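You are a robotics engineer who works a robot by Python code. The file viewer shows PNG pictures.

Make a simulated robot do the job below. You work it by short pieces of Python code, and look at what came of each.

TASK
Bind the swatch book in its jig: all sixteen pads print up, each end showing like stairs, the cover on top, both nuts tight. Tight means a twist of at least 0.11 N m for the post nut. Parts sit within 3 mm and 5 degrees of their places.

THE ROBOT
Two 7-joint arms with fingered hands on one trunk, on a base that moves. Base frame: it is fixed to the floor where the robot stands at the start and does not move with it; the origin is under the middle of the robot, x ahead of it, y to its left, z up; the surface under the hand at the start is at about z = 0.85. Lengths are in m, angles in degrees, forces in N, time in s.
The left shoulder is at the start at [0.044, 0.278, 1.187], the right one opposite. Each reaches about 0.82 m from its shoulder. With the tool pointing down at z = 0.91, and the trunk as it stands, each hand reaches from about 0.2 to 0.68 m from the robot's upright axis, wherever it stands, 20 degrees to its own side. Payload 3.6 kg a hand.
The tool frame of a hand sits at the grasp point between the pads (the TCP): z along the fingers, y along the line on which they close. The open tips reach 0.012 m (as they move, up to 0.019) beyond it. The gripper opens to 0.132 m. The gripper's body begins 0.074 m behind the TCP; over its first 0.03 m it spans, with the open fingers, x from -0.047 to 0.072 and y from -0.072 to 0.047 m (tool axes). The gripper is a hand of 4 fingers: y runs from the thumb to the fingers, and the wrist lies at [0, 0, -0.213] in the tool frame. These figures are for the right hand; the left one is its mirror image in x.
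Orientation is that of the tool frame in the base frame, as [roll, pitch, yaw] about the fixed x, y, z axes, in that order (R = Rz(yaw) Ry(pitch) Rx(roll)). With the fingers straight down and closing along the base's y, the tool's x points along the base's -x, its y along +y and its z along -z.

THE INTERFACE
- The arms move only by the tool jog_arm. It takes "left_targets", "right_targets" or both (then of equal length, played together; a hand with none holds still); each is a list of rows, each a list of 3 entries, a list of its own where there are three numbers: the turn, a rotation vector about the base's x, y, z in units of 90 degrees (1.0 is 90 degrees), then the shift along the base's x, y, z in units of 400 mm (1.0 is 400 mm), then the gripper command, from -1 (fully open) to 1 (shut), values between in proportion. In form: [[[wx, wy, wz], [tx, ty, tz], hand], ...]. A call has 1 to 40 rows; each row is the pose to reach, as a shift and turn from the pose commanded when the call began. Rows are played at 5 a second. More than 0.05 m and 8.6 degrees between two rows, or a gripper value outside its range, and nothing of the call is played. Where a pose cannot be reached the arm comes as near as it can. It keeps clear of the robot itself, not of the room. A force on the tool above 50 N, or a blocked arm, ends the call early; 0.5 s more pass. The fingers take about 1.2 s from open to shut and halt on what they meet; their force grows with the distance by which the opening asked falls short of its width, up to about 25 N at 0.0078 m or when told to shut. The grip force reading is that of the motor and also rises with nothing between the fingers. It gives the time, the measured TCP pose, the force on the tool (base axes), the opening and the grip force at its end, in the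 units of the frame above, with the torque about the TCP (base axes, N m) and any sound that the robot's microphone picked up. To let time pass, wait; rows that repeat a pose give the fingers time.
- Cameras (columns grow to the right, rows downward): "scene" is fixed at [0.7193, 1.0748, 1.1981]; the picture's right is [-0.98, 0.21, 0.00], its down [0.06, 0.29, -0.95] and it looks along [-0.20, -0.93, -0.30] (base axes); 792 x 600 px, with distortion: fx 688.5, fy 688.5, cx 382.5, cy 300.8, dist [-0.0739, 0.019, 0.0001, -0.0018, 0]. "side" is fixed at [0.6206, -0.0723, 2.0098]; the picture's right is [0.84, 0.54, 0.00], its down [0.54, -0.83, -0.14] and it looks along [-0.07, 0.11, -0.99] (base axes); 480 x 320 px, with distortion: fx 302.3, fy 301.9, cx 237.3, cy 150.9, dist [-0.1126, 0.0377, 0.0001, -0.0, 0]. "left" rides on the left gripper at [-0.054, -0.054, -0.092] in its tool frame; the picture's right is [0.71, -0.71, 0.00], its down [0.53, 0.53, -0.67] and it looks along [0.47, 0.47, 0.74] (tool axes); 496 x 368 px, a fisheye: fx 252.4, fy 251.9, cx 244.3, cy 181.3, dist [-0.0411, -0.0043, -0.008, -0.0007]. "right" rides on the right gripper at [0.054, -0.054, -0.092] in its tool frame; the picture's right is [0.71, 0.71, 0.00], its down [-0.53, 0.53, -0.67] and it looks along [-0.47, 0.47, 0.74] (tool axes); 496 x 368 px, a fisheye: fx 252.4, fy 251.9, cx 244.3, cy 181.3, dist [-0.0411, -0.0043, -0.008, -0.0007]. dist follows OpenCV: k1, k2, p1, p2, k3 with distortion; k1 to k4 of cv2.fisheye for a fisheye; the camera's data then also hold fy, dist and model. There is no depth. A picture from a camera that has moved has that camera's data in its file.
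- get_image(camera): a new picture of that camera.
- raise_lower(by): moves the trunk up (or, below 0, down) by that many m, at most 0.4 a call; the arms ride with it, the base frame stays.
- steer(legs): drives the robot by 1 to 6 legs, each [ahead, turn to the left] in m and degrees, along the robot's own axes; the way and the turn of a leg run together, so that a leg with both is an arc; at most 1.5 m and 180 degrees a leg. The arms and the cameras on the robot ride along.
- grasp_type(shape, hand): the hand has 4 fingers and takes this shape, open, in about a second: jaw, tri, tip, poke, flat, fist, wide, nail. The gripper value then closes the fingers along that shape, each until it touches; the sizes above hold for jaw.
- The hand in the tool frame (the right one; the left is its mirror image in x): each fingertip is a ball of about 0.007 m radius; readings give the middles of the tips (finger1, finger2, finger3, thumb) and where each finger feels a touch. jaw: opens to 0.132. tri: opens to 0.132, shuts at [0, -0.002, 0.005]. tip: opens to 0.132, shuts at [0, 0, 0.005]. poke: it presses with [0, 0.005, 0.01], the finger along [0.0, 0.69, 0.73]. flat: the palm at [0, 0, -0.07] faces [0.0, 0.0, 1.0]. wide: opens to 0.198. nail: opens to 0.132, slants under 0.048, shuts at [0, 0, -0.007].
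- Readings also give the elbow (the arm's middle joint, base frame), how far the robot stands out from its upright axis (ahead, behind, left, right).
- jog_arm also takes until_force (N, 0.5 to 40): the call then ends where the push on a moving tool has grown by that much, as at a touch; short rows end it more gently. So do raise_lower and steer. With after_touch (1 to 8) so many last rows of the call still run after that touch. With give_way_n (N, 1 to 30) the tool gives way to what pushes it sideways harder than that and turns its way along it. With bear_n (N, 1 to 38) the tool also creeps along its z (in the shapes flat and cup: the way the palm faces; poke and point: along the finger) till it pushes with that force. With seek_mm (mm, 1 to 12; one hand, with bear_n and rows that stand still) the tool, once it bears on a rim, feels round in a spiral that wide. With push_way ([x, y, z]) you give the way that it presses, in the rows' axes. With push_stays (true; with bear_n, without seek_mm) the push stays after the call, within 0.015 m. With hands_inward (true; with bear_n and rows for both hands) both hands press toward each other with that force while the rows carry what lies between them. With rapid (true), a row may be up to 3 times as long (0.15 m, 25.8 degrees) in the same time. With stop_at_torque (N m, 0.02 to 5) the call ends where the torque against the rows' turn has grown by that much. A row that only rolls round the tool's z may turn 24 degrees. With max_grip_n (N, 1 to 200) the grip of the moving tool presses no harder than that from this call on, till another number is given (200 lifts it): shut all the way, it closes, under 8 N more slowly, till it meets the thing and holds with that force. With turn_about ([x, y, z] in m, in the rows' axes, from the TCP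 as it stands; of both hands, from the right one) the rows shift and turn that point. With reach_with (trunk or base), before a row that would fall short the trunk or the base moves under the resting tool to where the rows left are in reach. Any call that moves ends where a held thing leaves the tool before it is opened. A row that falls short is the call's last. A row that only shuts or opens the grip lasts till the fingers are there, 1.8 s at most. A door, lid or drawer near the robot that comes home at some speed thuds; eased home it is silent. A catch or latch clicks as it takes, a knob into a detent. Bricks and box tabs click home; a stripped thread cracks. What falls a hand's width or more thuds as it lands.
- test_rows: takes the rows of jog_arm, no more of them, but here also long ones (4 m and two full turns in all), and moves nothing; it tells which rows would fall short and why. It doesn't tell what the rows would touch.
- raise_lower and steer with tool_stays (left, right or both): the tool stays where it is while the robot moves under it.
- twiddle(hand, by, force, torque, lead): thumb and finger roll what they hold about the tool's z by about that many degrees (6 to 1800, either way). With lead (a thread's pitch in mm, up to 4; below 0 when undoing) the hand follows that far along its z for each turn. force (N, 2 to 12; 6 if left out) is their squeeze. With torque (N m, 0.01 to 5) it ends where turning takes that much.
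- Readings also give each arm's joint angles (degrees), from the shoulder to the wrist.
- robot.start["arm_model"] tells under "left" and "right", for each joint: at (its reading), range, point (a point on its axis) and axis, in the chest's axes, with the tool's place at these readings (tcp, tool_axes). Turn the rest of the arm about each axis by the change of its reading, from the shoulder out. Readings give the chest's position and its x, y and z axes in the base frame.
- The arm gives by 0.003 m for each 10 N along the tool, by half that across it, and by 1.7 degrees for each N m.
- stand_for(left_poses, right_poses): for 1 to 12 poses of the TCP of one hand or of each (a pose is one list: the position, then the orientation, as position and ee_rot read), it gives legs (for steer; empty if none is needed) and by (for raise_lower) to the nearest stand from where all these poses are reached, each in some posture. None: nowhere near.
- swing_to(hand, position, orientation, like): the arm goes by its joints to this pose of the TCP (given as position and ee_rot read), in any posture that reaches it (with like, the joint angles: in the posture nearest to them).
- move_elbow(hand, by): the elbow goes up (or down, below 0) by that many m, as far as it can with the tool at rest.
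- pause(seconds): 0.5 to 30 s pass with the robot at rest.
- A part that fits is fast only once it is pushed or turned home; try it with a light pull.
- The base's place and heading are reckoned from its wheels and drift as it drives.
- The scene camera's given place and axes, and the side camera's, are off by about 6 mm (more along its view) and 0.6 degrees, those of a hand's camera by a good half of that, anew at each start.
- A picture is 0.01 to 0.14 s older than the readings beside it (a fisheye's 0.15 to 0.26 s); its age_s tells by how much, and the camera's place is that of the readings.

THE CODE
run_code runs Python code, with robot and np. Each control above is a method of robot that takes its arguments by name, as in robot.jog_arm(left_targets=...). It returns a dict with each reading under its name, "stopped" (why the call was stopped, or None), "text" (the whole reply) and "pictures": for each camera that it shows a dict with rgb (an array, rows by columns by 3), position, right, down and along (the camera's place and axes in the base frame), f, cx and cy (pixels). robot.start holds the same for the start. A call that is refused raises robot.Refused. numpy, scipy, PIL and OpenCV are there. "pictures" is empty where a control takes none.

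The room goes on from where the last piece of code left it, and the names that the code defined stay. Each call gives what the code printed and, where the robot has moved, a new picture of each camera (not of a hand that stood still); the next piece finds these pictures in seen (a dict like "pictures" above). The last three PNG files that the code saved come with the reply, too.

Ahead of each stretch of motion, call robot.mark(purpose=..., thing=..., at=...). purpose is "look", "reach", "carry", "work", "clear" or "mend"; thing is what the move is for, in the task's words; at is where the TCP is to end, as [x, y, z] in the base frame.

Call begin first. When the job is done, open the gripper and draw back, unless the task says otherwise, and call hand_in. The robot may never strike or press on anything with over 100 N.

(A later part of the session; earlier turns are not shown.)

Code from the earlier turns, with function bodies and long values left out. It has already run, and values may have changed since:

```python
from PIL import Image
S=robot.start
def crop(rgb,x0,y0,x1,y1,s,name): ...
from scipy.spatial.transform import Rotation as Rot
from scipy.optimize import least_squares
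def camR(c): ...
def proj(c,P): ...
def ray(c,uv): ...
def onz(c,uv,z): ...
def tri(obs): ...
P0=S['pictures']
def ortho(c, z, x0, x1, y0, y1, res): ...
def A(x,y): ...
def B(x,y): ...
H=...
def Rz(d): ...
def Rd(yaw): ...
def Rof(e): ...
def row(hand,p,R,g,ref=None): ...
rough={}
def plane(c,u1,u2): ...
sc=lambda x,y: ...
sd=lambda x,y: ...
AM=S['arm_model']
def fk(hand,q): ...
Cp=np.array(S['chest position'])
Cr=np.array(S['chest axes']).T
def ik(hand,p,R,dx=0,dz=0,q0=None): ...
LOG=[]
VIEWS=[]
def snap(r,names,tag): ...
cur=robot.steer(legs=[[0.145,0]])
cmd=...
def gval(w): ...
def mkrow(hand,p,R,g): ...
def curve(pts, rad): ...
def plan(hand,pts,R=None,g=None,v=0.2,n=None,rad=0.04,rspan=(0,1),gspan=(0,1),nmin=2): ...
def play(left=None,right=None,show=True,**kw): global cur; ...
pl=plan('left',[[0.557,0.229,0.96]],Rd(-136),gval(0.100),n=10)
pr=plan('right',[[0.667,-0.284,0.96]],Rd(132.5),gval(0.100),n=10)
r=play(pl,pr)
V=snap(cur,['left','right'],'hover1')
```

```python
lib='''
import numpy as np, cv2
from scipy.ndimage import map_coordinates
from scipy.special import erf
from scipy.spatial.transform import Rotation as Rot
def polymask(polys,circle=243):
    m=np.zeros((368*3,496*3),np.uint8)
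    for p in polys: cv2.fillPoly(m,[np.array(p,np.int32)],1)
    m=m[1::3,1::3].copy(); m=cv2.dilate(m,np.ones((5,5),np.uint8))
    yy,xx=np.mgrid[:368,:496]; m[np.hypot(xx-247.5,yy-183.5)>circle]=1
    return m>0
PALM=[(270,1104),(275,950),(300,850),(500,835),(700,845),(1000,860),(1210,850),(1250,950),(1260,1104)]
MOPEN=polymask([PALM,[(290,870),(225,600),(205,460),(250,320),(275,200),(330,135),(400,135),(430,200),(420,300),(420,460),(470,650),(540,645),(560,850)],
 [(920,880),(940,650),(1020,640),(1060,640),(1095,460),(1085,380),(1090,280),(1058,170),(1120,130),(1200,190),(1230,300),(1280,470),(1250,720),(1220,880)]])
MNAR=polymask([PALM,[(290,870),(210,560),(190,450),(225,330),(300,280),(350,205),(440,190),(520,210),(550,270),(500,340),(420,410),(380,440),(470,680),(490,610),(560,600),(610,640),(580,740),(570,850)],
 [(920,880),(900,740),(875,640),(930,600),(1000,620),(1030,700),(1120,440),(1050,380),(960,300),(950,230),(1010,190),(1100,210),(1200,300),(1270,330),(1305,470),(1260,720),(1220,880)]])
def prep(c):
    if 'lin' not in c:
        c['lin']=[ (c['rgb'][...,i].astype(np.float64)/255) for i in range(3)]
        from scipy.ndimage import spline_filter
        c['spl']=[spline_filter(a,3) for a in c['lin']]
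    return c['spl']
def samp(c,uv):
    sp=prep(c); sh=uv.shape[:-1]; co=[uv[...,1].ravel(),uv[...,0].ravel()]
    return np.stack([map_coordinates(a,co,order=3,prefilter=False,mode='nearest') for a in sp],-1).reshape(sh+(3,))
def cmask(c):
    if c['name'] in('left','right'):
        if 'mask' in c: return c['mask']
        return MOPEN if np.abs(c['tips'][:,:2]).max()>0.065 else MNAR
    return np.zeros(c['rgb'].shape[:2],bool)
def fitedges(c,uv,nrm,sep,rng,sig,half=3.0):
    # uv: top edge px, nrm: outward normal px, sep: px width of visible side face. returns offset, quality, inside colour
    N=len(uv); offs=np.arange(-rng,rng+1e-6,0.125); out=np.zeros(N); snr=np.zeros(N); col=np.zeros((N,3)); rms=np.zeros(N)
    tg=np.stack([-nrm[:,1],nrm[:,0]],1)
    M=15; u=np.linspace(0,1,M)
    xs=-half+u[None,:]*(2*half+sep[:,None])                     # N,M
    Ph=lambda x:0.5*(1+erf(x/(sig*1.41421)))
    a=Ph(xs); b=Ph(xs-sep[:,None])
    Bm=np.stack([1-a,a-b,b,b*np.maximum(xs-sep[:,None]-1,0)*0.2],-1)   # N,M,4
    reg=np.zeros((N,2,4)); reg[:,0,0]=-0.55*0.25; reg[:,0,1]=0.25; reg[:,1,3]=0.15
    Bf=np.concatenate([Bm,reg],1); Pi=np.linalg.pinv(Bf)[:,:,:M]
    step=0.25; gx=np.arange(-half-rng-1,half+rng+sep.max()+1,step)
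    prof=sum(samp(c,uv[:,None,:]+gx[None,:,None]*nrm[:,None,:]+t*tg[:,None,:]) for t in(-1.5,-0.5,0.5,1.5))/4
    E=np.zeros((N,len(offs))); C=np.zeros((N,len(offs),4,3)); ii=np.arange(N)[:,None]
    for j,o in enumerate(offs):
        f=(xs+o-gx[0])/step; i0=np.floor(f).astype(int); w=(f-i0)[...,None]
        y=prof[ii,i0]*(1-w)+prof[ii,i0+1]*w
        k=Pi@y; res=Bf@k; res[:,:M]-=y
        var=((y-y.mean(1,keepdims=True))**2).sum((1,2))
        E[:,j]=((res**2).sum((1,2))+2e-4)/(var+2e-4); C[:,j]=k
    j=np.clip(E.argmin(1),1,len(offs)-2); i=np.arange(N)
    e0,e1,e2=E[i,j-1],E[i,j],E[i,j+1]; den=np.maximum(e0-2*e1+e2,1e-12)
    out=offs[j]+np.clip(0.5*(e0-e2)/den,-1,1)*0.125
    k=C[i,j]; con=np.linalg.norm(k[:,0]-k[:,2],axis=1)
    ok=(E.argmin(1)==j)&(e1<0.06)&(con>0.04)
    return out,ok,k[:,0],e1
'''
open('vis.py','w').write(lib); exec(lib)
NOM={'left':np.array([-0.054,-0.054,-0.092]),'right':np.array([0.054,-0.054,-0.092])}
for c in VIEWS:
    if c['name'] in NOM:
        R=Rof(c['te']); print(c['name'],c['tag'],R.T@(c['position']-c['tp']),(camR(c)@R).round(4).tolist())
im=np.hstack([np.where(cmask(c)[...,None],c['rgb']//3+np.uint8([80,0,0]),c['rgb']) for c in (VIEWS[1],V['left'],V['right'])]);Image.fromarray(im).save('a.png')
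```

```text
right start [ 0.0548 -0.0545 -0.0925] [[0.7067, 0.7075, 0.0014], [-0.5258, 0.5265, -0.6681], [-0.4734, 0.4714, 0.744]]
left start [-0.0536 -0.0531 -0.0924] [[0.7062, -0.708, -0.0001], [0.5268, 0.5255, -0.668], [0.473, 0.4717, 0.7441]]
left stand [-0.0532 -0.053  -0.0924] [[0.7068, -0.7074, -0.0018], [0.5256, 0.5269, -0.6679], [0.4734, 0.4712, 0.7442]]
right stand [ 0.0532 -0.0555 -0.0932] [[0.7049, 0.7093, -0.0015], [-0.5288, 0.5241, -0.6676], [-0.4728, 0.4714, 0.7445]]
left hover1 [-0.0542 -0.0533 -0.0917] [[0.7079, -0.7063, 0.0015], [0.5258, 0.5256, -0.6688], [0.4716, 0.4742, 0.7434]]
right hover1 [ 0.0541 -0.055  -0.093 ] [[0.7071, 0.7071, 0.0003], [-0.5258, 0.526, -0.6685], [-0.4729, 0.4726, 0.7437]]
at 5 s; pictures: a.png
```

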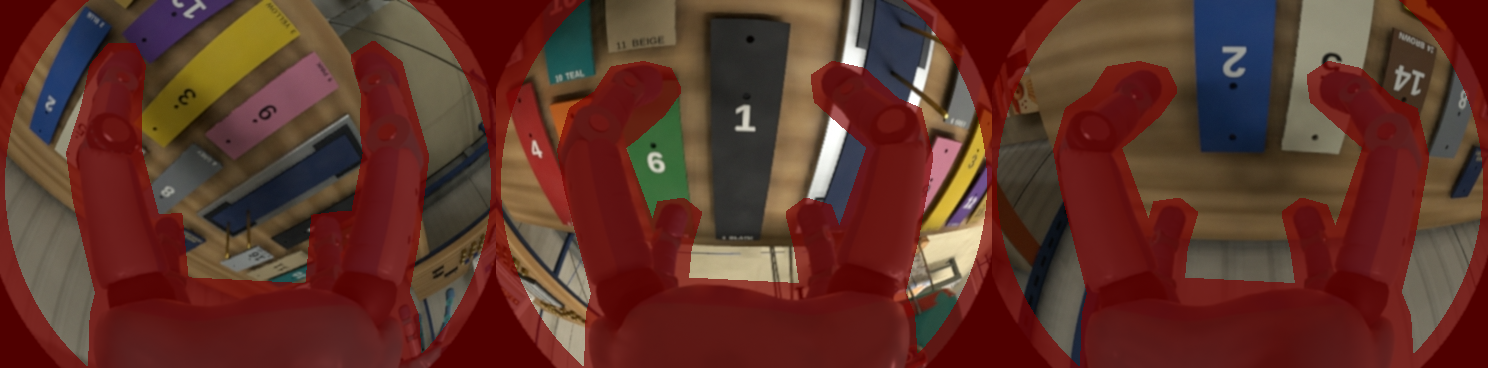

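```python
t42=np.arctan2(0.6685,0.7437); s2=np.sqrt(.5)
RN={'right':np.array([[s2,s2,0],[-np.cos(t42)*s2,np.cos(t42)*s2,-np.sin(t42)],[-np.sin(t42)*s2,np.sin(t42)*s2,np.cos(t42)]]),
    'left':np.array([[s2,-s2,0],[np.cos(t42)*s2,np.cos(t42)*s2,-np.sin(t42)],[np.sin(t42)*s2,np.sin(t42)*s2,np.cos(t42)]])}
NOM={'left':np.array([-0.0537,-0.0537,-0.0924]),'right':np.array([0.0537,-0.0537,-0.0924])}
def getv(n,t): return [c for c in VIEWS if c['name']==n and c['tag']==t][-1]
def withpose(c,p,R):
    d=dict(c); d['position']=p; d['right'],d['down'],d['along']=R; return d
def toolread(c):
    Rt=Rof(c['te']); R2=camR(c).T@RN[c['name']]
    Rt=Rot.from_matrix([Rt,R2]).mean().as_matrix()
    return 0.5*(c['tp']+c['position']-Rt@NOM[c['name']]),Rt
T3=lambda x,y:np.array([(x+.5)/3-.5,(y+.5)/3-.5])
BV=[getv('scene','start'),getv('side','start'),getv('left','start'),getv('right','start'),getv('left','stand'),getv('right','stand'),getv('left','hover1'),getv('right','hover1')]
PT=[]
for k,h in H.items():
    PT+=[(0,('h',k,0),A(*h[0])),(0,('h',k,1),A(*h[1])),(1,('h',k,0),B(*h[2])),(1,('h',k,1),B(*h[3]))]
for vi,dd in {6:{(1,0):(762,117),(1,1):(751,289),(6,1):(472,436),(4,0):(70,301),(4,1):(104,406),(7,0):(229,347),(9,0):(1350,453),(9,1):(1305,540),(3,1):(1445,452)},
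 7:{(2,0):(721,411),(2,1):(723,257),(5,0):(968,411),(14,1):(1235,299),(8,0):(1364,441),(8,1):(1401,342),(17,0):(1416,573),(17,1):(1452,503)},
 3:{(12,0):(432,120),(12,1):(522,42),(3,0):(464,386),(3,1):(528,320),(9,0):(685,424),(9,1):(765,362),(2,0):(121,393),(2,1):(140,337),(5,0):(203,461)},
 2:{(6,1):(539,62),(7,1):(431,212),(4,0):(238,241),(13,1):(108,141)}}.items():
    for (k,j),uv in dd.items(): PT.append((vi,('h',k,j),T3(*uv)))
for vi,dd in {5:{(3,0):(226,50),(9,0):(312,72),(14,0):(151,122),(8,0):(194,158)},4:{(6,0):(238,60),(7,0):(193,103),(4,0):(148,127),(10,0):(105,22),(13,0):(71,68)}}.items():
    for (k,j),uv in dd.items(): PT.append((vi,('h',k,j),np.array(uv,float)))
class Par:
    def __init__(s): s.v={}
    def pack(s,keys): return np.concatenate([s.v[k] for k in keys])
    def unpack(s,keys,x):
        d=dict(s.v);i=0
        for k in keys: n=len(s.v[k]); d[k]=x[i:i+n]; i+=n
        return d
PAR=Par(); pv=PAR.v
for k in H:
    h=H[k]; a,_=tri([(P0['scene'],A(*h[0])),(P0['side'],B(*h[2]))]); pv['pad',k]=np.array([a[0],a[1],np.radians(-1.5)])
pv['dim']=np.array([0.058,0.26,0.01,0.10,0.866,0.004,0.016,0.048]) # W,L1,dL,Lc,zt,t,d1,sp
for n in('scene','side','left','right'): pv['cam',n]=np.zeros(6)
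pv['odo']=np.zeros(3)
for i,c in enumerate(BV): pv['view',i]=np.zeros(6)
def padL(v,k): return v['dim'][3] if k==17 else v['dim'][1]-(k-1)*v['dim'][2]
def padpt(v,k,loc):
    x,y,a=v['pad',k]; loc=np.atleast_2d(loc); c,s=np.cos(a),np.sin(a)
    return np.stack([x+c*loc[:,0]-s*loc[:,1],y+s*loc[:,0]+c*loc[:,1],v['dim'][4]+loc[:,2]],1)
def ext(v,n):
    e=v['cam',n]; return NOM[n]+e[:3],RN[n]@Rot.from_rotvec(e[3:]).as_matrix().T
def viewtool(v,i):
    c=BV[i]
    if 'tr' not in c: c['tr']=toolread(c)
    p,R=c['tr']; e=v['view',i]; p=p+e[:3]; R=Rot.from_rotvec(e[3:]).as_matrix()@R
    if c['tag']=='start':
        o=v['odo']; Ro=Rot.from_rotvec([0,0,o[2]]).as_matrix(); p=Ro@p+[o[0],o[1],0]; R=Ro@R
    return p,R
def viewcam(v,i):
    c=BV[i]; n=c['name']
    if n in NOM:
        p,R=viewtool(v,i); o,Rc=ext(v,n); return withpose(c,p+R@o,Rc@R.T)
    e=v['cam',n]; return withpose(c,c['position']+e[:3],camR(c)@Rot.from_rotvec(e[3:]).as_matrix().T)
def edgeloc(v,k,e,u):
    W,d1=v['dim'][0],v['dim'][6]; L=padL(v,k); u=np.asarray(u); z=0*u
    e=np.broadcast_to(e,u.shape)
    x=np.where(e==0,d1,np.where(e==1,d1-L,d1-u*L)); y=np.where(e==2,W/2,np.where(e==3,-W/2,(u-.5)*W))
    return np.stack([x,y,z],1)
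SIG={'scene':0.6,'side':0.6,'left':0.85,'right':0.85}
def measure(v,cam,k,rng,ptfun=None):
    ptfun=ptfun or (lambda loc:padpt(v,k,loc))
    E=[];U=[]
    for e in range(4):
        ln=v['dim'][0] if e<2 else padL(v,k); uu=np.linspace(0,1,60); uv=proj(cam,ptfun(edgeloc(v,k,e,uu)))
        s=np.r_[0,np.cumsum(np.linalg.norm(np.diff(uv,axis=0),axis=1))]
        if s[-1]<10 or s[-1]>3000: continue
        u=np.interp(np.arange(4,s[-1]-3.9,4.0),s,uu); E+=[e]*len(u); U+=list(u)
    if not E: return None
    E=np.array(E);U=np.array(U); loc=edgeloc(v,k,E,U); Pw=ptfun(loc); uv=proj(cam,Pw)
    nl=np.array([[1,0,0],[-1,0,0],[0,1,0],[0,-1,0]])[E]*1e-3
    tg=proj(cam,ptfun(edgeloc(v,k,E,U+1e-3)))-uv; tg/=np.linalg.norm(tg,axis=1)[:,None]; nr=np.stack([-tg[:,1],tg[:,0]],1)
    sc=((proj(cam,ptfun(loc+nl))-uv)*nr).sum(1); nr*=np.sign(sc)[:,None]; sc=np.abs(sc)
    sep=np.maximum(((proj(cam,ptfun(loc-[0,0,v['dim'][5]]))-uv)*nr).sum(1),0)
    m=cmask(cam); h,w=m.shape; ok=((Pw-cam['position'])@np.asarray(cam['along'])>0.02)&(sc*v['dim'][0]*1000>7)
    for o in(-4*np.ones_like(sep),0*sep,sep+4):
        q=np.round(uv+nr*o[:,None]).astype(int); ins=(q[:,0]>2)&(q[:,0]<w-3)&(q[:,1]>2)&(q[:,1]<h-3)
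        ok&=ins; ok&=~m[np.clip(q[:,1],0,h-1),np.clip(q[:,0],0,w-1)]
    if ok.sum()<3: return None
    E,U,uv,nr,sep=E[ok],U[ok],uv[ok],nr[ok],sep[ok]
    o,g,col,e1=fitedges(cam,uv,nr,sep,rng,SIG[cam['name']])
    if g.sum()<3: return None
    med=np.median(col[g],0); cn=lambda a:a/np.linalg.norm(a,axis=-1,keepdims=True)
    g&=(np.linalg.norm(cn(col)-cn(med),axis=1)<0.15)
    if g.sum()<3: return None
    return dict(k=k,E=E[g],U=U[g],uv=(uv+nr*o[:,None])[g],n=nr[g],sep=sep[g],o=o[g])
def priors(v):
    r=[]
    for n in('scene','side'): r+=list(v['cam',n]/np.r_[[0.007]*3,[0.01]*3])
    for n in NOM: r+=list(v['cam',n]/np.r_[[0.003]*3,[0.006]*3])
    r+=list(v['odo']/[0.004,0.002,0.004])
    for i in range(len(BV)): r+=list(v['view',i]/np.r_[[0.0005]*3,[0.001]*3])
    r+=list((v['dim']-[0.058,0.26,0.01,0.10,0.866,0.004,0.016,0.048])/[.003,.005,.001,.005,.01,.0001,.002,.002])
    return np.array(r)
def soft(r,s): return np.sign(r)*s*np.sqrt(np.log1p((r/s)**2))
EXTRA=[]
def solve(OB,wpt=1.0,we=1/0.6):
    keys=list(PAR.v)
    def f(x):
        v=PAR.unpack(keys,x); cams=[viewcam(v,i) for i in range(len(BV))]; r=[priors(v)]
        for vi in range(len(BV)):
            pts=[(padpt(v,o[1],[-v['dim'][7]*o[2],0,-0.0005])[0],uv) for i,o,uv in PT if i==vi]
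            if pts: r.append(soft((proj(cams[vi],[p for p,_ in pts])-[u for _,u in pts]).ravel(),1.5)*wpt)
            ob=OB.get(vi,[])
            if ob:
                Pw=np.vstack([padpt(v,o['k'],edgeloc(v,o['k'],o['E'],o['U'])) for o in ob])
                r.append(soft(((proj(cams[vi],Pw)-np.vstack([o['uv'] for o in ob]))*np.vstack([o['n'] for o in ob])).sum(1),0.4)*we*(0.6 if vi<2 else 1))
        for fn in EXTRA: r.append(fn(v,cams))
        return np.concatenate(r)
    s=least_squares(f,PAR.pack(keys),x_scale=1e-3,max_nfev=12); PAR.v=PAR.unpack(keys,s.x); return s
def overlay(cam,v,ks,sc=3,extra=None):
    im=cv2.resize(cam['rgb'],None,fx=sc,fy=sc,interpolation=cv2.INTER_CUBIC)
    def pl(Pw,col=(255,255,0)):
        if ((Pw-cam['position'])@np.asarray(cam['along'])).min()<0.01: return
        for q in (proj(cam,Pw)+.5)*sc-.5: cv2.circle(im,(int(q[0]*16),int(q[1]*16)),14,col,-1,cv2.LINE_AA,4)
    th=np.linspace(0,2*np.pi,10)
    for k in ks:
        for e in range(4): pl(padpt(v,k,edgeloc(v,k,e,np.linspace(0,1,10 if e<2 else 24))))
        for j in(0,1): pl(padpt(v,k,np.stack([-j*v['dim'][7]+0.003*np.cos(th),0.003*np.sin(th),0*th],1)),(255,0,0))
    for Pw in extra or []: pl(Pw,(0,255,0))
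    return im
import time; t0=time.time()
s=solve({}); print(s.cost,time.time()-t0,PAR.v['dim'])
for rng in (3,1.5):
    OB={i:[o for o in (measure(PAR.v,viewcam(PAR.v,i),k,rng) for k in range(1,18)) if o] for i in range(len(BV))}
    s=solve(OB,wpt=0.7); print(s.cost,time.time()-t0,PAR.v['dim'],{i:(sum(len(o['o']) for o in ob),np.median(np.abs(np.concatenate([o['o'] for o in ob]))).round(2)) for i,ob in OB.items()})
for k,x in PAR.v.items():
    if k[0] in('cam','view') : print(k,x[:3]*1000,np.degrees(x[3:]))
print(PAR.v['odo'])
Image.fromarray(overlay(viewcam(PAR.v,6),PAR.v,range(1,18))).save('a.png');Image.fromarray(overlay(viewcam(PAR.v,7),PAR.v,range(1,18))).save('b.png')
Image.fromarray(overlay(viewcam(PAR.v,0),PAR.v,range(1,18))[690:1500,500:1860]).save('c.png')
```

```text
26.21516719411898 13.915956735610962 [0.058  0.26   0.01   0.1    0.8653 0.004  0.016  0.048 ]
217.76635945852078 60.99600672721863 [0.058  0.2592 0.0099 0.0969 0.8635 0.004  0.016  0.0483] {0: (918, np.float64(0.41)), 1: (356, np.float64(0.17)), 2: (208, np.float64(0.33)), 3: (402, np.float64(0.38)), 4: (329, np.float64(0.68)), 5: (384, np.float64(0.39)), 6: (381, np.float64(0.3)), 7: (240, np.float64(0.43))}
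183.29021547706057 94.77579188346863 [0.058  0.2593 0.0099 0.0968 0.8635 0.004  0.016  0.0483] {0: (885, np.float64(0.13)), 1: (349, np.float64(0.1)), 2: (215, np.float64(0.2)), 3: (398, np.float64(0.15)), 4: (350, np.float64(0.19)), 5: (379, np.float64(0.14)), 6: (381, np.float64(0.16)), 7: (243, np.float64(0.16))}
('cam', 'scene') [1.1864 9.4475 2.024 ] [-0.0273 -0.2144  0.308 ]
('cam', 'side') [ 0.6175 -1.4361 -3.9113] [-0.206  -0.2432 -0.4036]
('cam', 'left') [ 1.7225  2.0639 -1.0568] [0.1901 0.0159 0.1231]
('cam', 'right') [-2.1303 -1.1627  0.4003] [ 0.0134 -0.0609  0.0171]
('view', 0) [-0. -0. -0.] [ 0.  0. -0.]
('view', 1) [ 0. -0.  0.] [0. 0. 0.]
('view', 2) [ 0.1224 -0.2826  0.5792] [-0.0081 -0.0207 -0.0047]
('view', 3) [-0.1784  0.2723  0.3165] [-0.0143 -0.0178  0.0103]
('view', 4) [0.1104 0.0822 0.2622] [ 0.0202  0.0356 -0.0347]
('view', 5) [ 0.504  -0.2932 -0.3845] [0.0308 0.0238 0.034 ]
('view', 6) [-0.3789 -0.0099 -0.8129] [-0.0026 -0.0245  0.0361]
('view', 7) [-0.1886  0.1903  0.0558] [-0.0157  0.0072 -0.0436]
[-0.0036 -0.0002 -0.0021]
at 5 s; pictures: a.png, b.png, c.png
```

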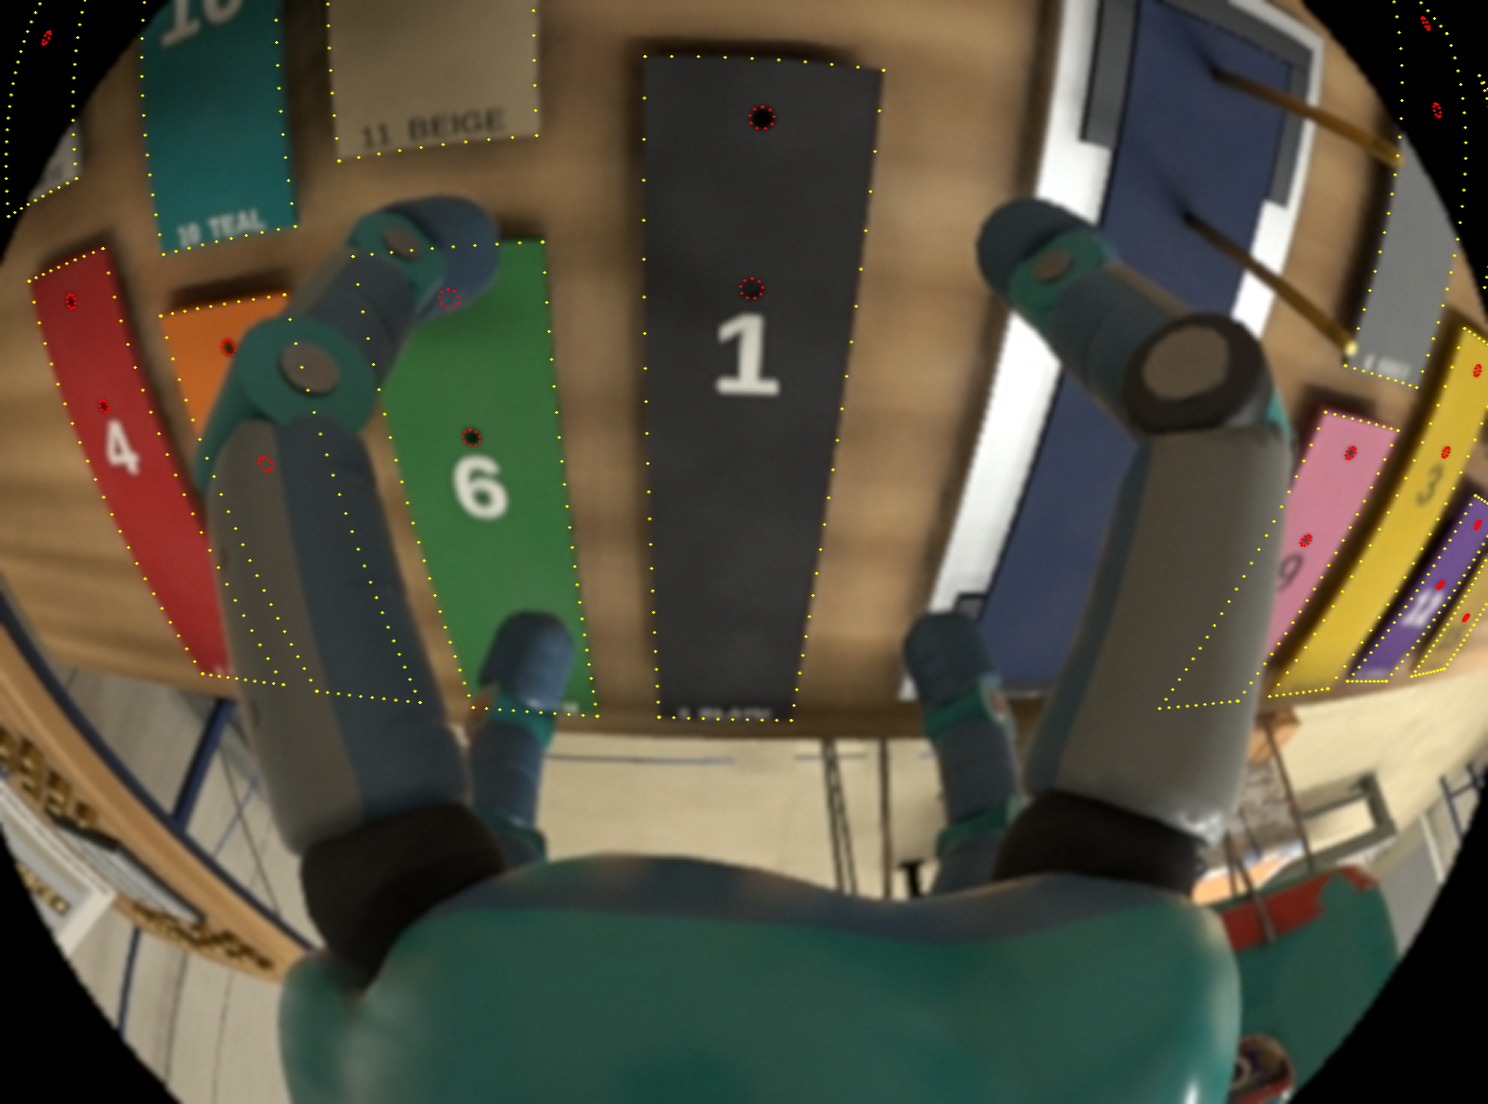

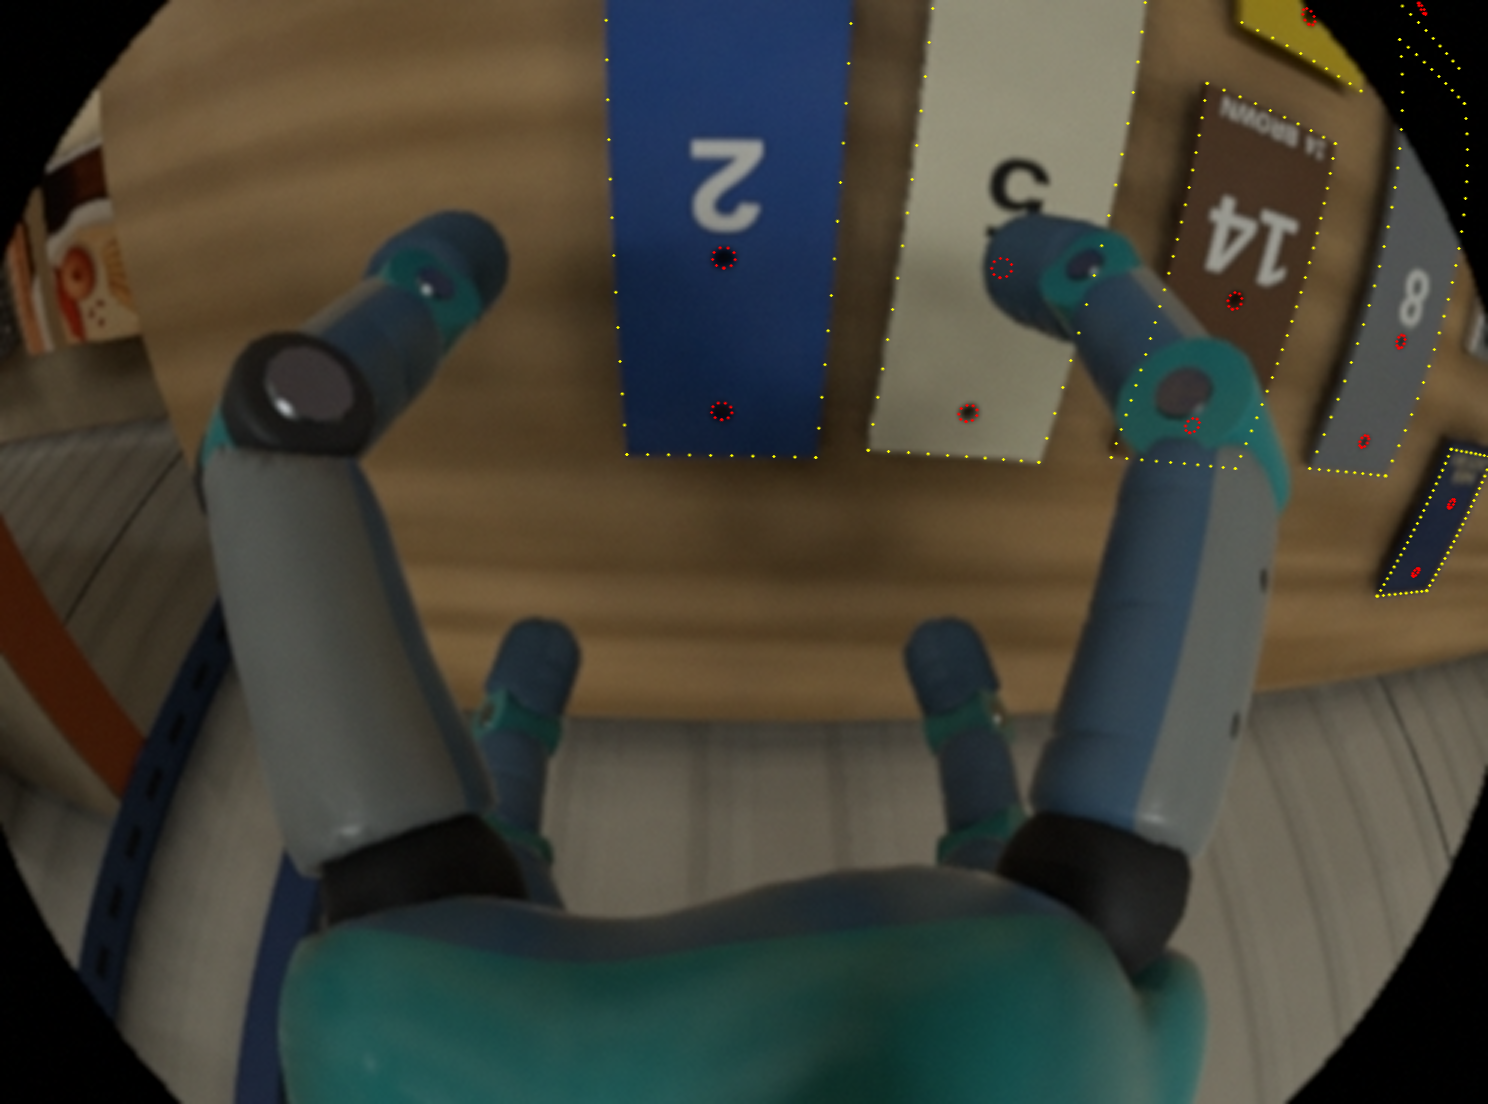

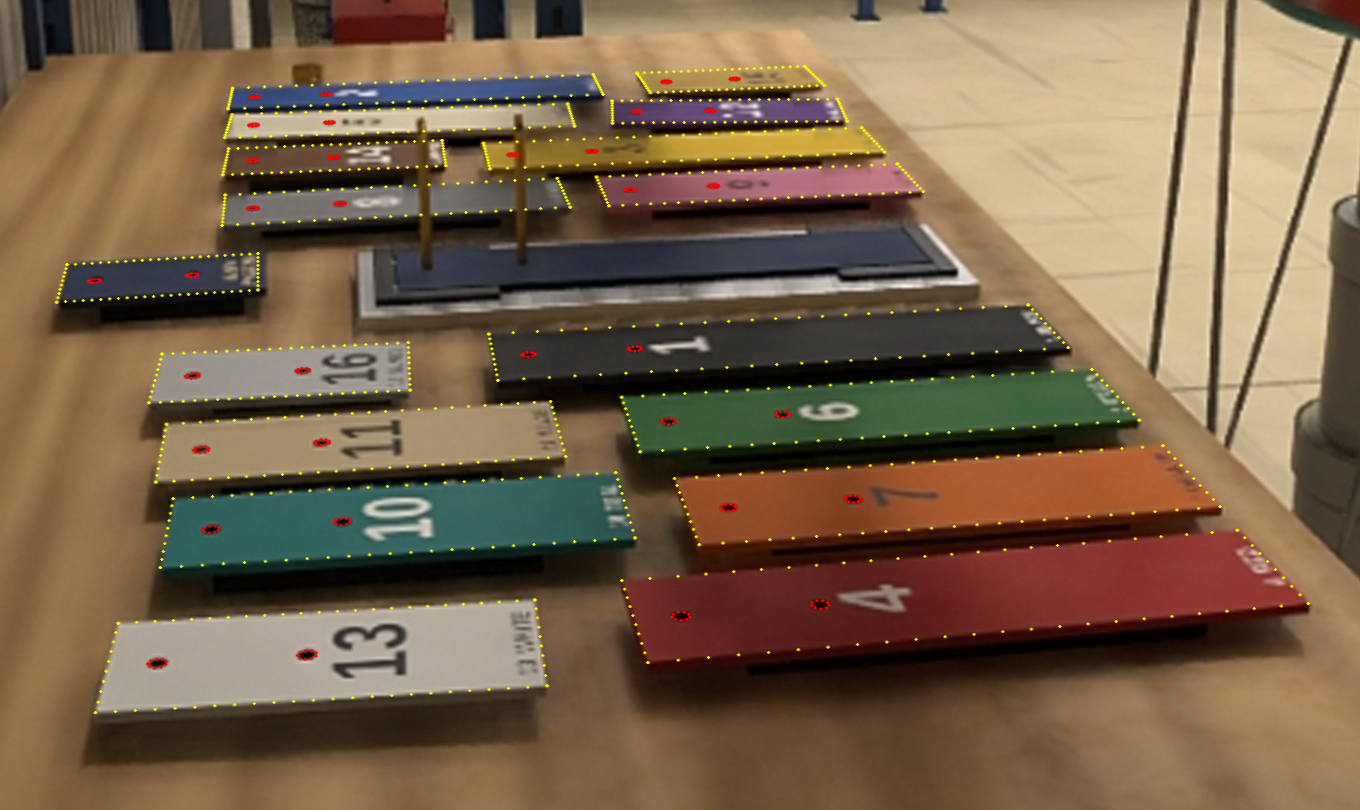

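```python
def toolcam(c,v=None):
    o,Rc=ext(v or PAR.v,c['name']); return withpose(c,o,Rc)
def sphere_outline(cam,P,r,n=24):
    d=P-cam['position']; D=np.linalg.norm(d); d=d/D; a=np.cross(d,[0.3,0.2,1]); a/=np.linalg.norm(a); b=np.cross(d,a)
    th=np.linspace(0,2*np.pi,n,endpoint=False); rr=r*np.sqrt(1-r*r/D/D)
    return P-d*r*r/D+rr*(np.outer(np.cos(th),a)+np.outer(np.sin(th),b))
def zoom(cam,uv,half,sc,pts=(),gain=1.0):
    x0,y0=int(round(uv[0]))-half,int(round(uv[1]))-half
    big=cv2.copyMakeBorder(cam['rgb'],200,200,200,200,cv2.BORDER_CONSTANT)
    im=cv2.resize(big[y0+200:y0+200+2*half,x0+200:x0+200+2*half],None,fx=sc,fy=sc,interpolation=cv2.INTER_CUBIC)
    im=np.clip(im.astype(float)*gain,0,255).astype(np.uint8)
    for Pw,col in pts:
        for q in (proj(cam,Pw)-[x0,y0]+.5)*sc-.5: cv2.circle(im,(int(q[0]*16),int(q[1]*16)),16,col,-1,cv2.LINE_AA,4)
    return im
rows=[]
for i in (4,6,5,7):
    c=BV[i]; tc=toolcam(c); ims=[]
    for t in c['tips']:
        rr=np.abs(c['tips'][:,:2]).max(1).mean(); t0_=np.r_[np.round(t[:2]/rr)*rr,0.005]
        ims.append(zoom(tc,proj(tc,t0_)[0],32,5,[(sphere_outline(tc,t0_,0.007),(255,255,0))],1.6))
    rows.append(np.hstack(ims))
Image.fromarray(np.vstack(rows)).save('a.png')
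cams=[viewcam(PAR.v,i) for i in range(len(BV))]
for nm,ob in {'tip0':[(0,A(411,118)),(1,B(620,611)),(6,T3(1401,161)),(3,T3(681,773)),(5,(301,218))],'tip1':[(0,A(508,115)),(1,B(576,580)),(6,T3(1354,352)),(3,T3(747,743)),(5,(331,201))],
  'b0':[(0,(285+241/10-.5,255+641/10-.5)),(6,T3(1217,72)),(3,T3(686,668))],'b1':[(0,(285+556/10-.5,255+626/10-.5)),(6,T3(1188,217)),(3,T3(745,630))]}.items():
    print(nm,tri([(cams[i],np.array(u,float)) for i,u in ob]))
for k in range(1,18): print(k,PAR.v['pad',k][:2],np.degrees(PAR.v['pad',k][2]).round(2))
```

```text
tip0 (array([0.6308, 0.0932, 0.9428]), [0.5853666264822731, 0.5997569454926954, 1.2711379561723797, 0.7054319201315735, 1.798302803515303])
tip1 (array([0.5829, 0.0956, 0.9428]), [0.6807429631083357, 0.602816158704457, 1.7009054784920952, 0.6639742994336288, 1.359715418990276])
b0 (array([0.6319, 0.0944, 0.8655]), [0.21529229446389975, 0.5283410680278339, 0.15402220116255452])
b1 (array([0.5834, 0.096 , 0.8642]), [0.46225918854789066, 0.4472588360109599, 0.4321727474887388])
1 [0.5988 0.2212] -3.54
2 [ 0.7091 -0.2927] -3.61
3 [ 0.5586 -0.1124] -3.53
4 [0.5847 0.4746] -2.56
5 [ 0.7112 -0.2182] -5.21
6 [0.5534 0.3095] -3.59
7 [0.5489 0.3953] -3.39
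8 [ 0.7158 -0.0337] -2.17
9 [ 0.5037 -0.0239] -3.51
10 [0.7404 0.3738] -3.8
11 [0.7438 0.2989] -3.13
12 [ 0.465  -0.1984] -10.4
13 [0.758  0.4711] -4.87
14 [ 0.7137 -0.1336] -3.99
15 [ 0.4287 -0.2751] -2.39
16 [0.7477 0.216 ] -4.47
17 [0.7965 0.075 ] -1.43
at 5 s; pictures: a.png
```

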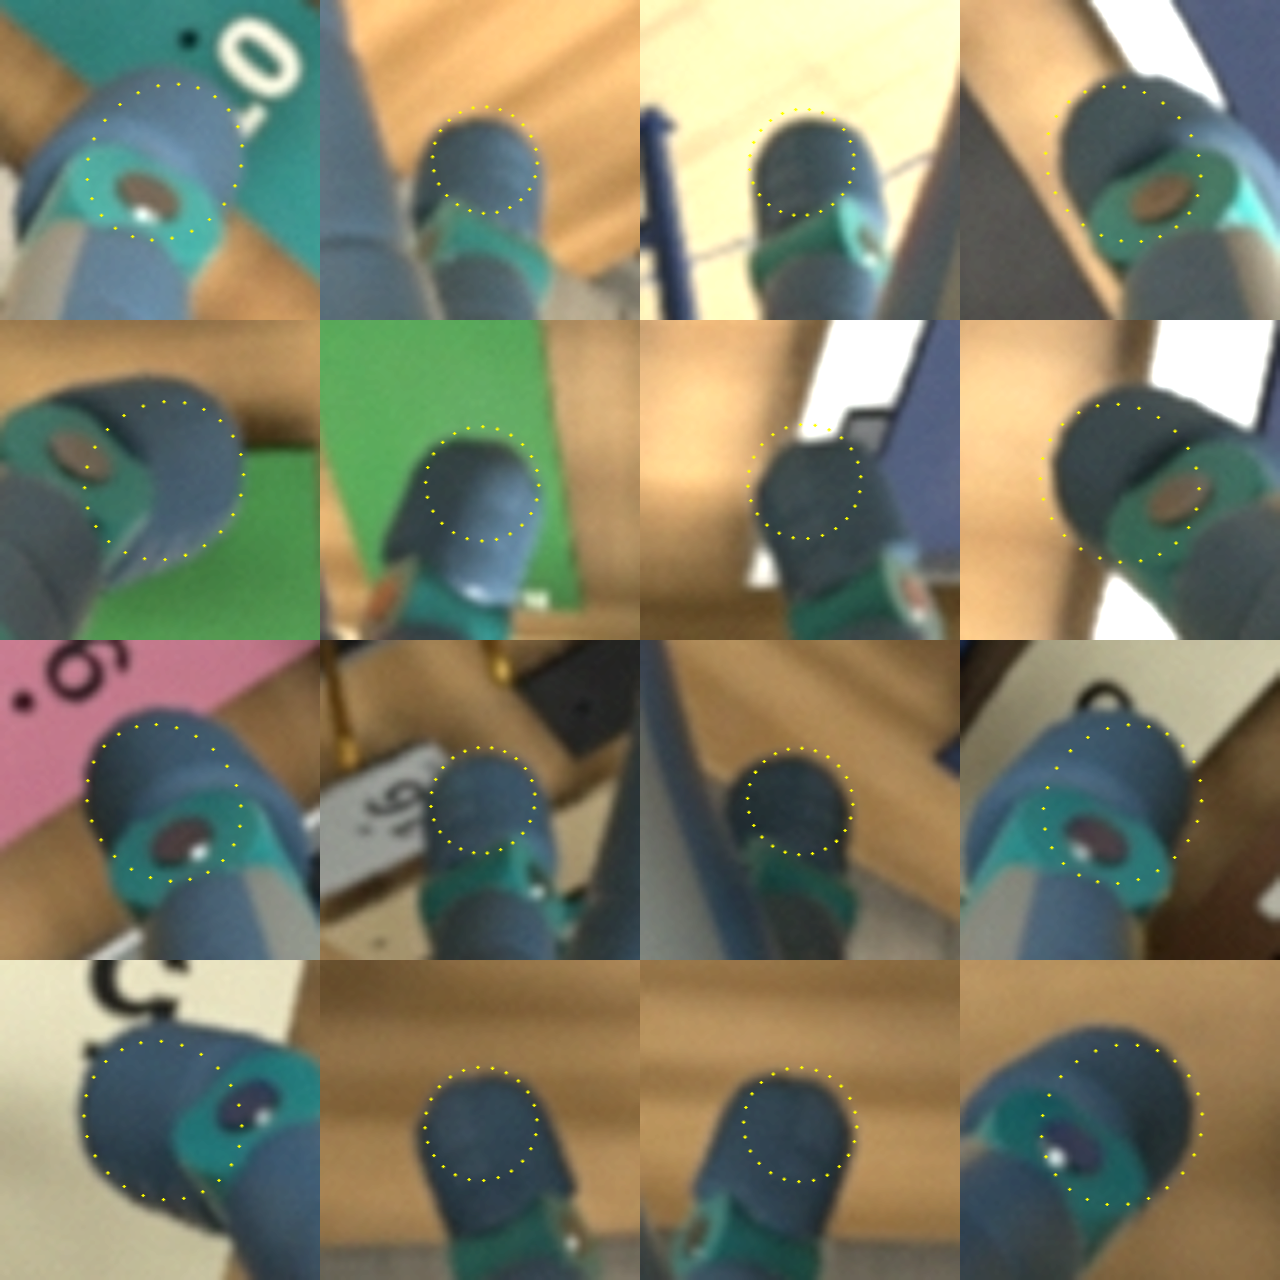

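```python
def tipobs(c,v,shape):
    tc=toolcam(c,v); rr=np.abs(c['tips'][:,:2]).max(1).mean(); out=[]
    for t in c['tips']:
        e=np.r_[np.round(t[:2]/rr),0]; X=e*rr+[0,0,0.005]
        Pw=sphere_outline(tc,X+e*shape[3]+[0,0,shape[4]],0.008,48); uv=proj(tc,Pw); cen=proj(tc,X+e*shape[3]+[0,0,shape[4]])[0]
        tg=np.roll(uv,-1,0)-np.roll(uv,1,0); tg/=np.linalg.norm(tg,axis=1)[:,None]; nr=np.stack([-tg[:,1],tg[:,0]],1); nr*=np.sign(((uv-cen)*nr).sum(1))[:,None]
        n3=Pw-(X+e*shape[3]+[0,0,shape[4]]); n3/=np.linalg.norm(n3,axis=1)[:,None]
        tilt=0.0 if rr>0.065 else 0.3
        ax=np.array([0,0,np.cos(tilt)])-e*np.sin(tilt); ok=n3@ax>0.03
        o,g,col,e1=fitedges(c,uv[ok],nr[ok],np.zeros(ok.sum()),3.5,0.85,half=2.2)
        for u,tt in zip((uv[ok]+nr[ok]*o[:,None])[g],tg[ok][g]): out.append((X,e,ax,u,tt))
    return out
TV=[2,4,6,3,5,7]
shape=np.array([0.008,0.009,0.007,0.0,-0.001])
TO={i:tipobs(BV[i],PAR.v,shape) for i in TV}; print({i:len(o) for i,o in TO.items()})
TOa={}
for i,o in TO.items():
    X,e,ax,u,tt=[np.array(a) for a in zip(*o)]; c0=withpose(BV[i],np.zeros(3),np.eye(3))
    n=np.cross(ray(c0,u),ray(c0,u+tt*0.1)); n/=np.linalg.norm(n,axis=1)[:,None]; TOa[i]=(X,e,ax,n)
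PAR.v['tip']=shape.copy()
def tipres(v,cams=None):
    r=[]; sh=v['tip']
    for i,(X,e,ax,nc) in TOa.items():
        o,Rc=ext(v,BV[i]['name']); n=nc@Rc; tgv=np.cross(ax,e); tgv/=np.linalg.norm(tgv,axis=1)[:,None]; rad=np.cross(tgv,ax)
        Xc=X+rad*sh[3]+ax*sh[4]; d=np.abs(((o-Xc)*n).sum(1))
        h=np.sqrt(((n*rad).sum(1)*sh[0])**2+((n*tgv).sum(1)*sh[1])**2+((n*ax).sum(1)*sh[2])**2)
        r.append(soft((d-h)*1000,0.3)/0.5)
    r.append((sh-[0.008,0.009,0.007,0,-0.001])/0.002)
    return np.concatenate(r)
EXTRA[:]=[tipres]
t0=time.time()
s=solve(OB,wpt=0.7); print(s.cost,time.time()-t0,PAR.v['dim'],PAR.v['tip']*1000,np.median(np.abs(tipres(PAR.v)))*0.5)
for k,x in PAR.v.items():
    if k[0] in('cam','view') : print(k,x[:3]*1000,np.degrees(x[3:]))
cams=[viewcam(PAR.v,i) for i in range(len(BV))]
def cyl(p,r,zs):
    th=np.linspace(0,2*np.pi,14); return np.vstack([np.stack([p[0]+r*np.cos(th),p[1]+r*np.sin(th),0*th+z],1) for z in zs])
ims=[]
for i in (0,6,3,5):
    uv=proj(cams[i],[0.607,0.095,0.905])[0]
    ims.append(zoom(cams[i],uv,60,6,[],1.3))
Image.fromarray(np.vstack([np.hstack(ims[:2]),np.hstack(ims[2:])])).save('a.png')
```

```text
{2: 84, 4: 83, 6: 68, 3: 85, 5: 85, 7: 82}
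232.40228933733235 39.52242302894592 [0.058  0.2589 0.0098 0.0969 0.8625 0.004  0.016  0.0482] [ 8.3488  8.0049  7.4362  0.7522 -1.2464] 0.12270304324075981
('cam', 'scene') [0.3267 9.5068 0.7993] [-0.0276 -0.2074  0.3542]
('cam', 'side') [ 0.2746 -0.3787 -5.1707] [-0.2258 -0.2629 -0.3666]
('cam', 'left') [1.5779 2.8473 0.3357] [0.2255 0.0087 0.0414]
('cam', 'right') [-1.9681 -0.3662  1.1176] [ 0.0205 -0.0261  0.0168]
('view', 0) [ 0. -0. -0.] [-0. -0.  0.]
('view', 1) [ 0. -0. -0.] [ 0.  0. -0.]
('view', 2) [ 0.0244 -0.2918  0.666 ] [-0.0045 -0.0139 -0.0121]
('view', 3) [-0.0775  0.2655  0.2055] [-0.0201 -0.0262  0.0117]
('view', 4) [-0.0725  0.1073  0.408 ] [ 0.027   0.0474 -0.04  ]
('view', 5) [ 0.7596 -0.3478 -0.5621] [0.0169 0.0012 0.0453]
('view', 6) [-0.2443  0.0665 -0.5001] [ 0.0013 -0.0205  0.0151]
('view', 7) [-0.3926  0.1541 -0.186 ] [-0.027   0.0124 -0.0299]
at 5 s; pictures: a.png
```

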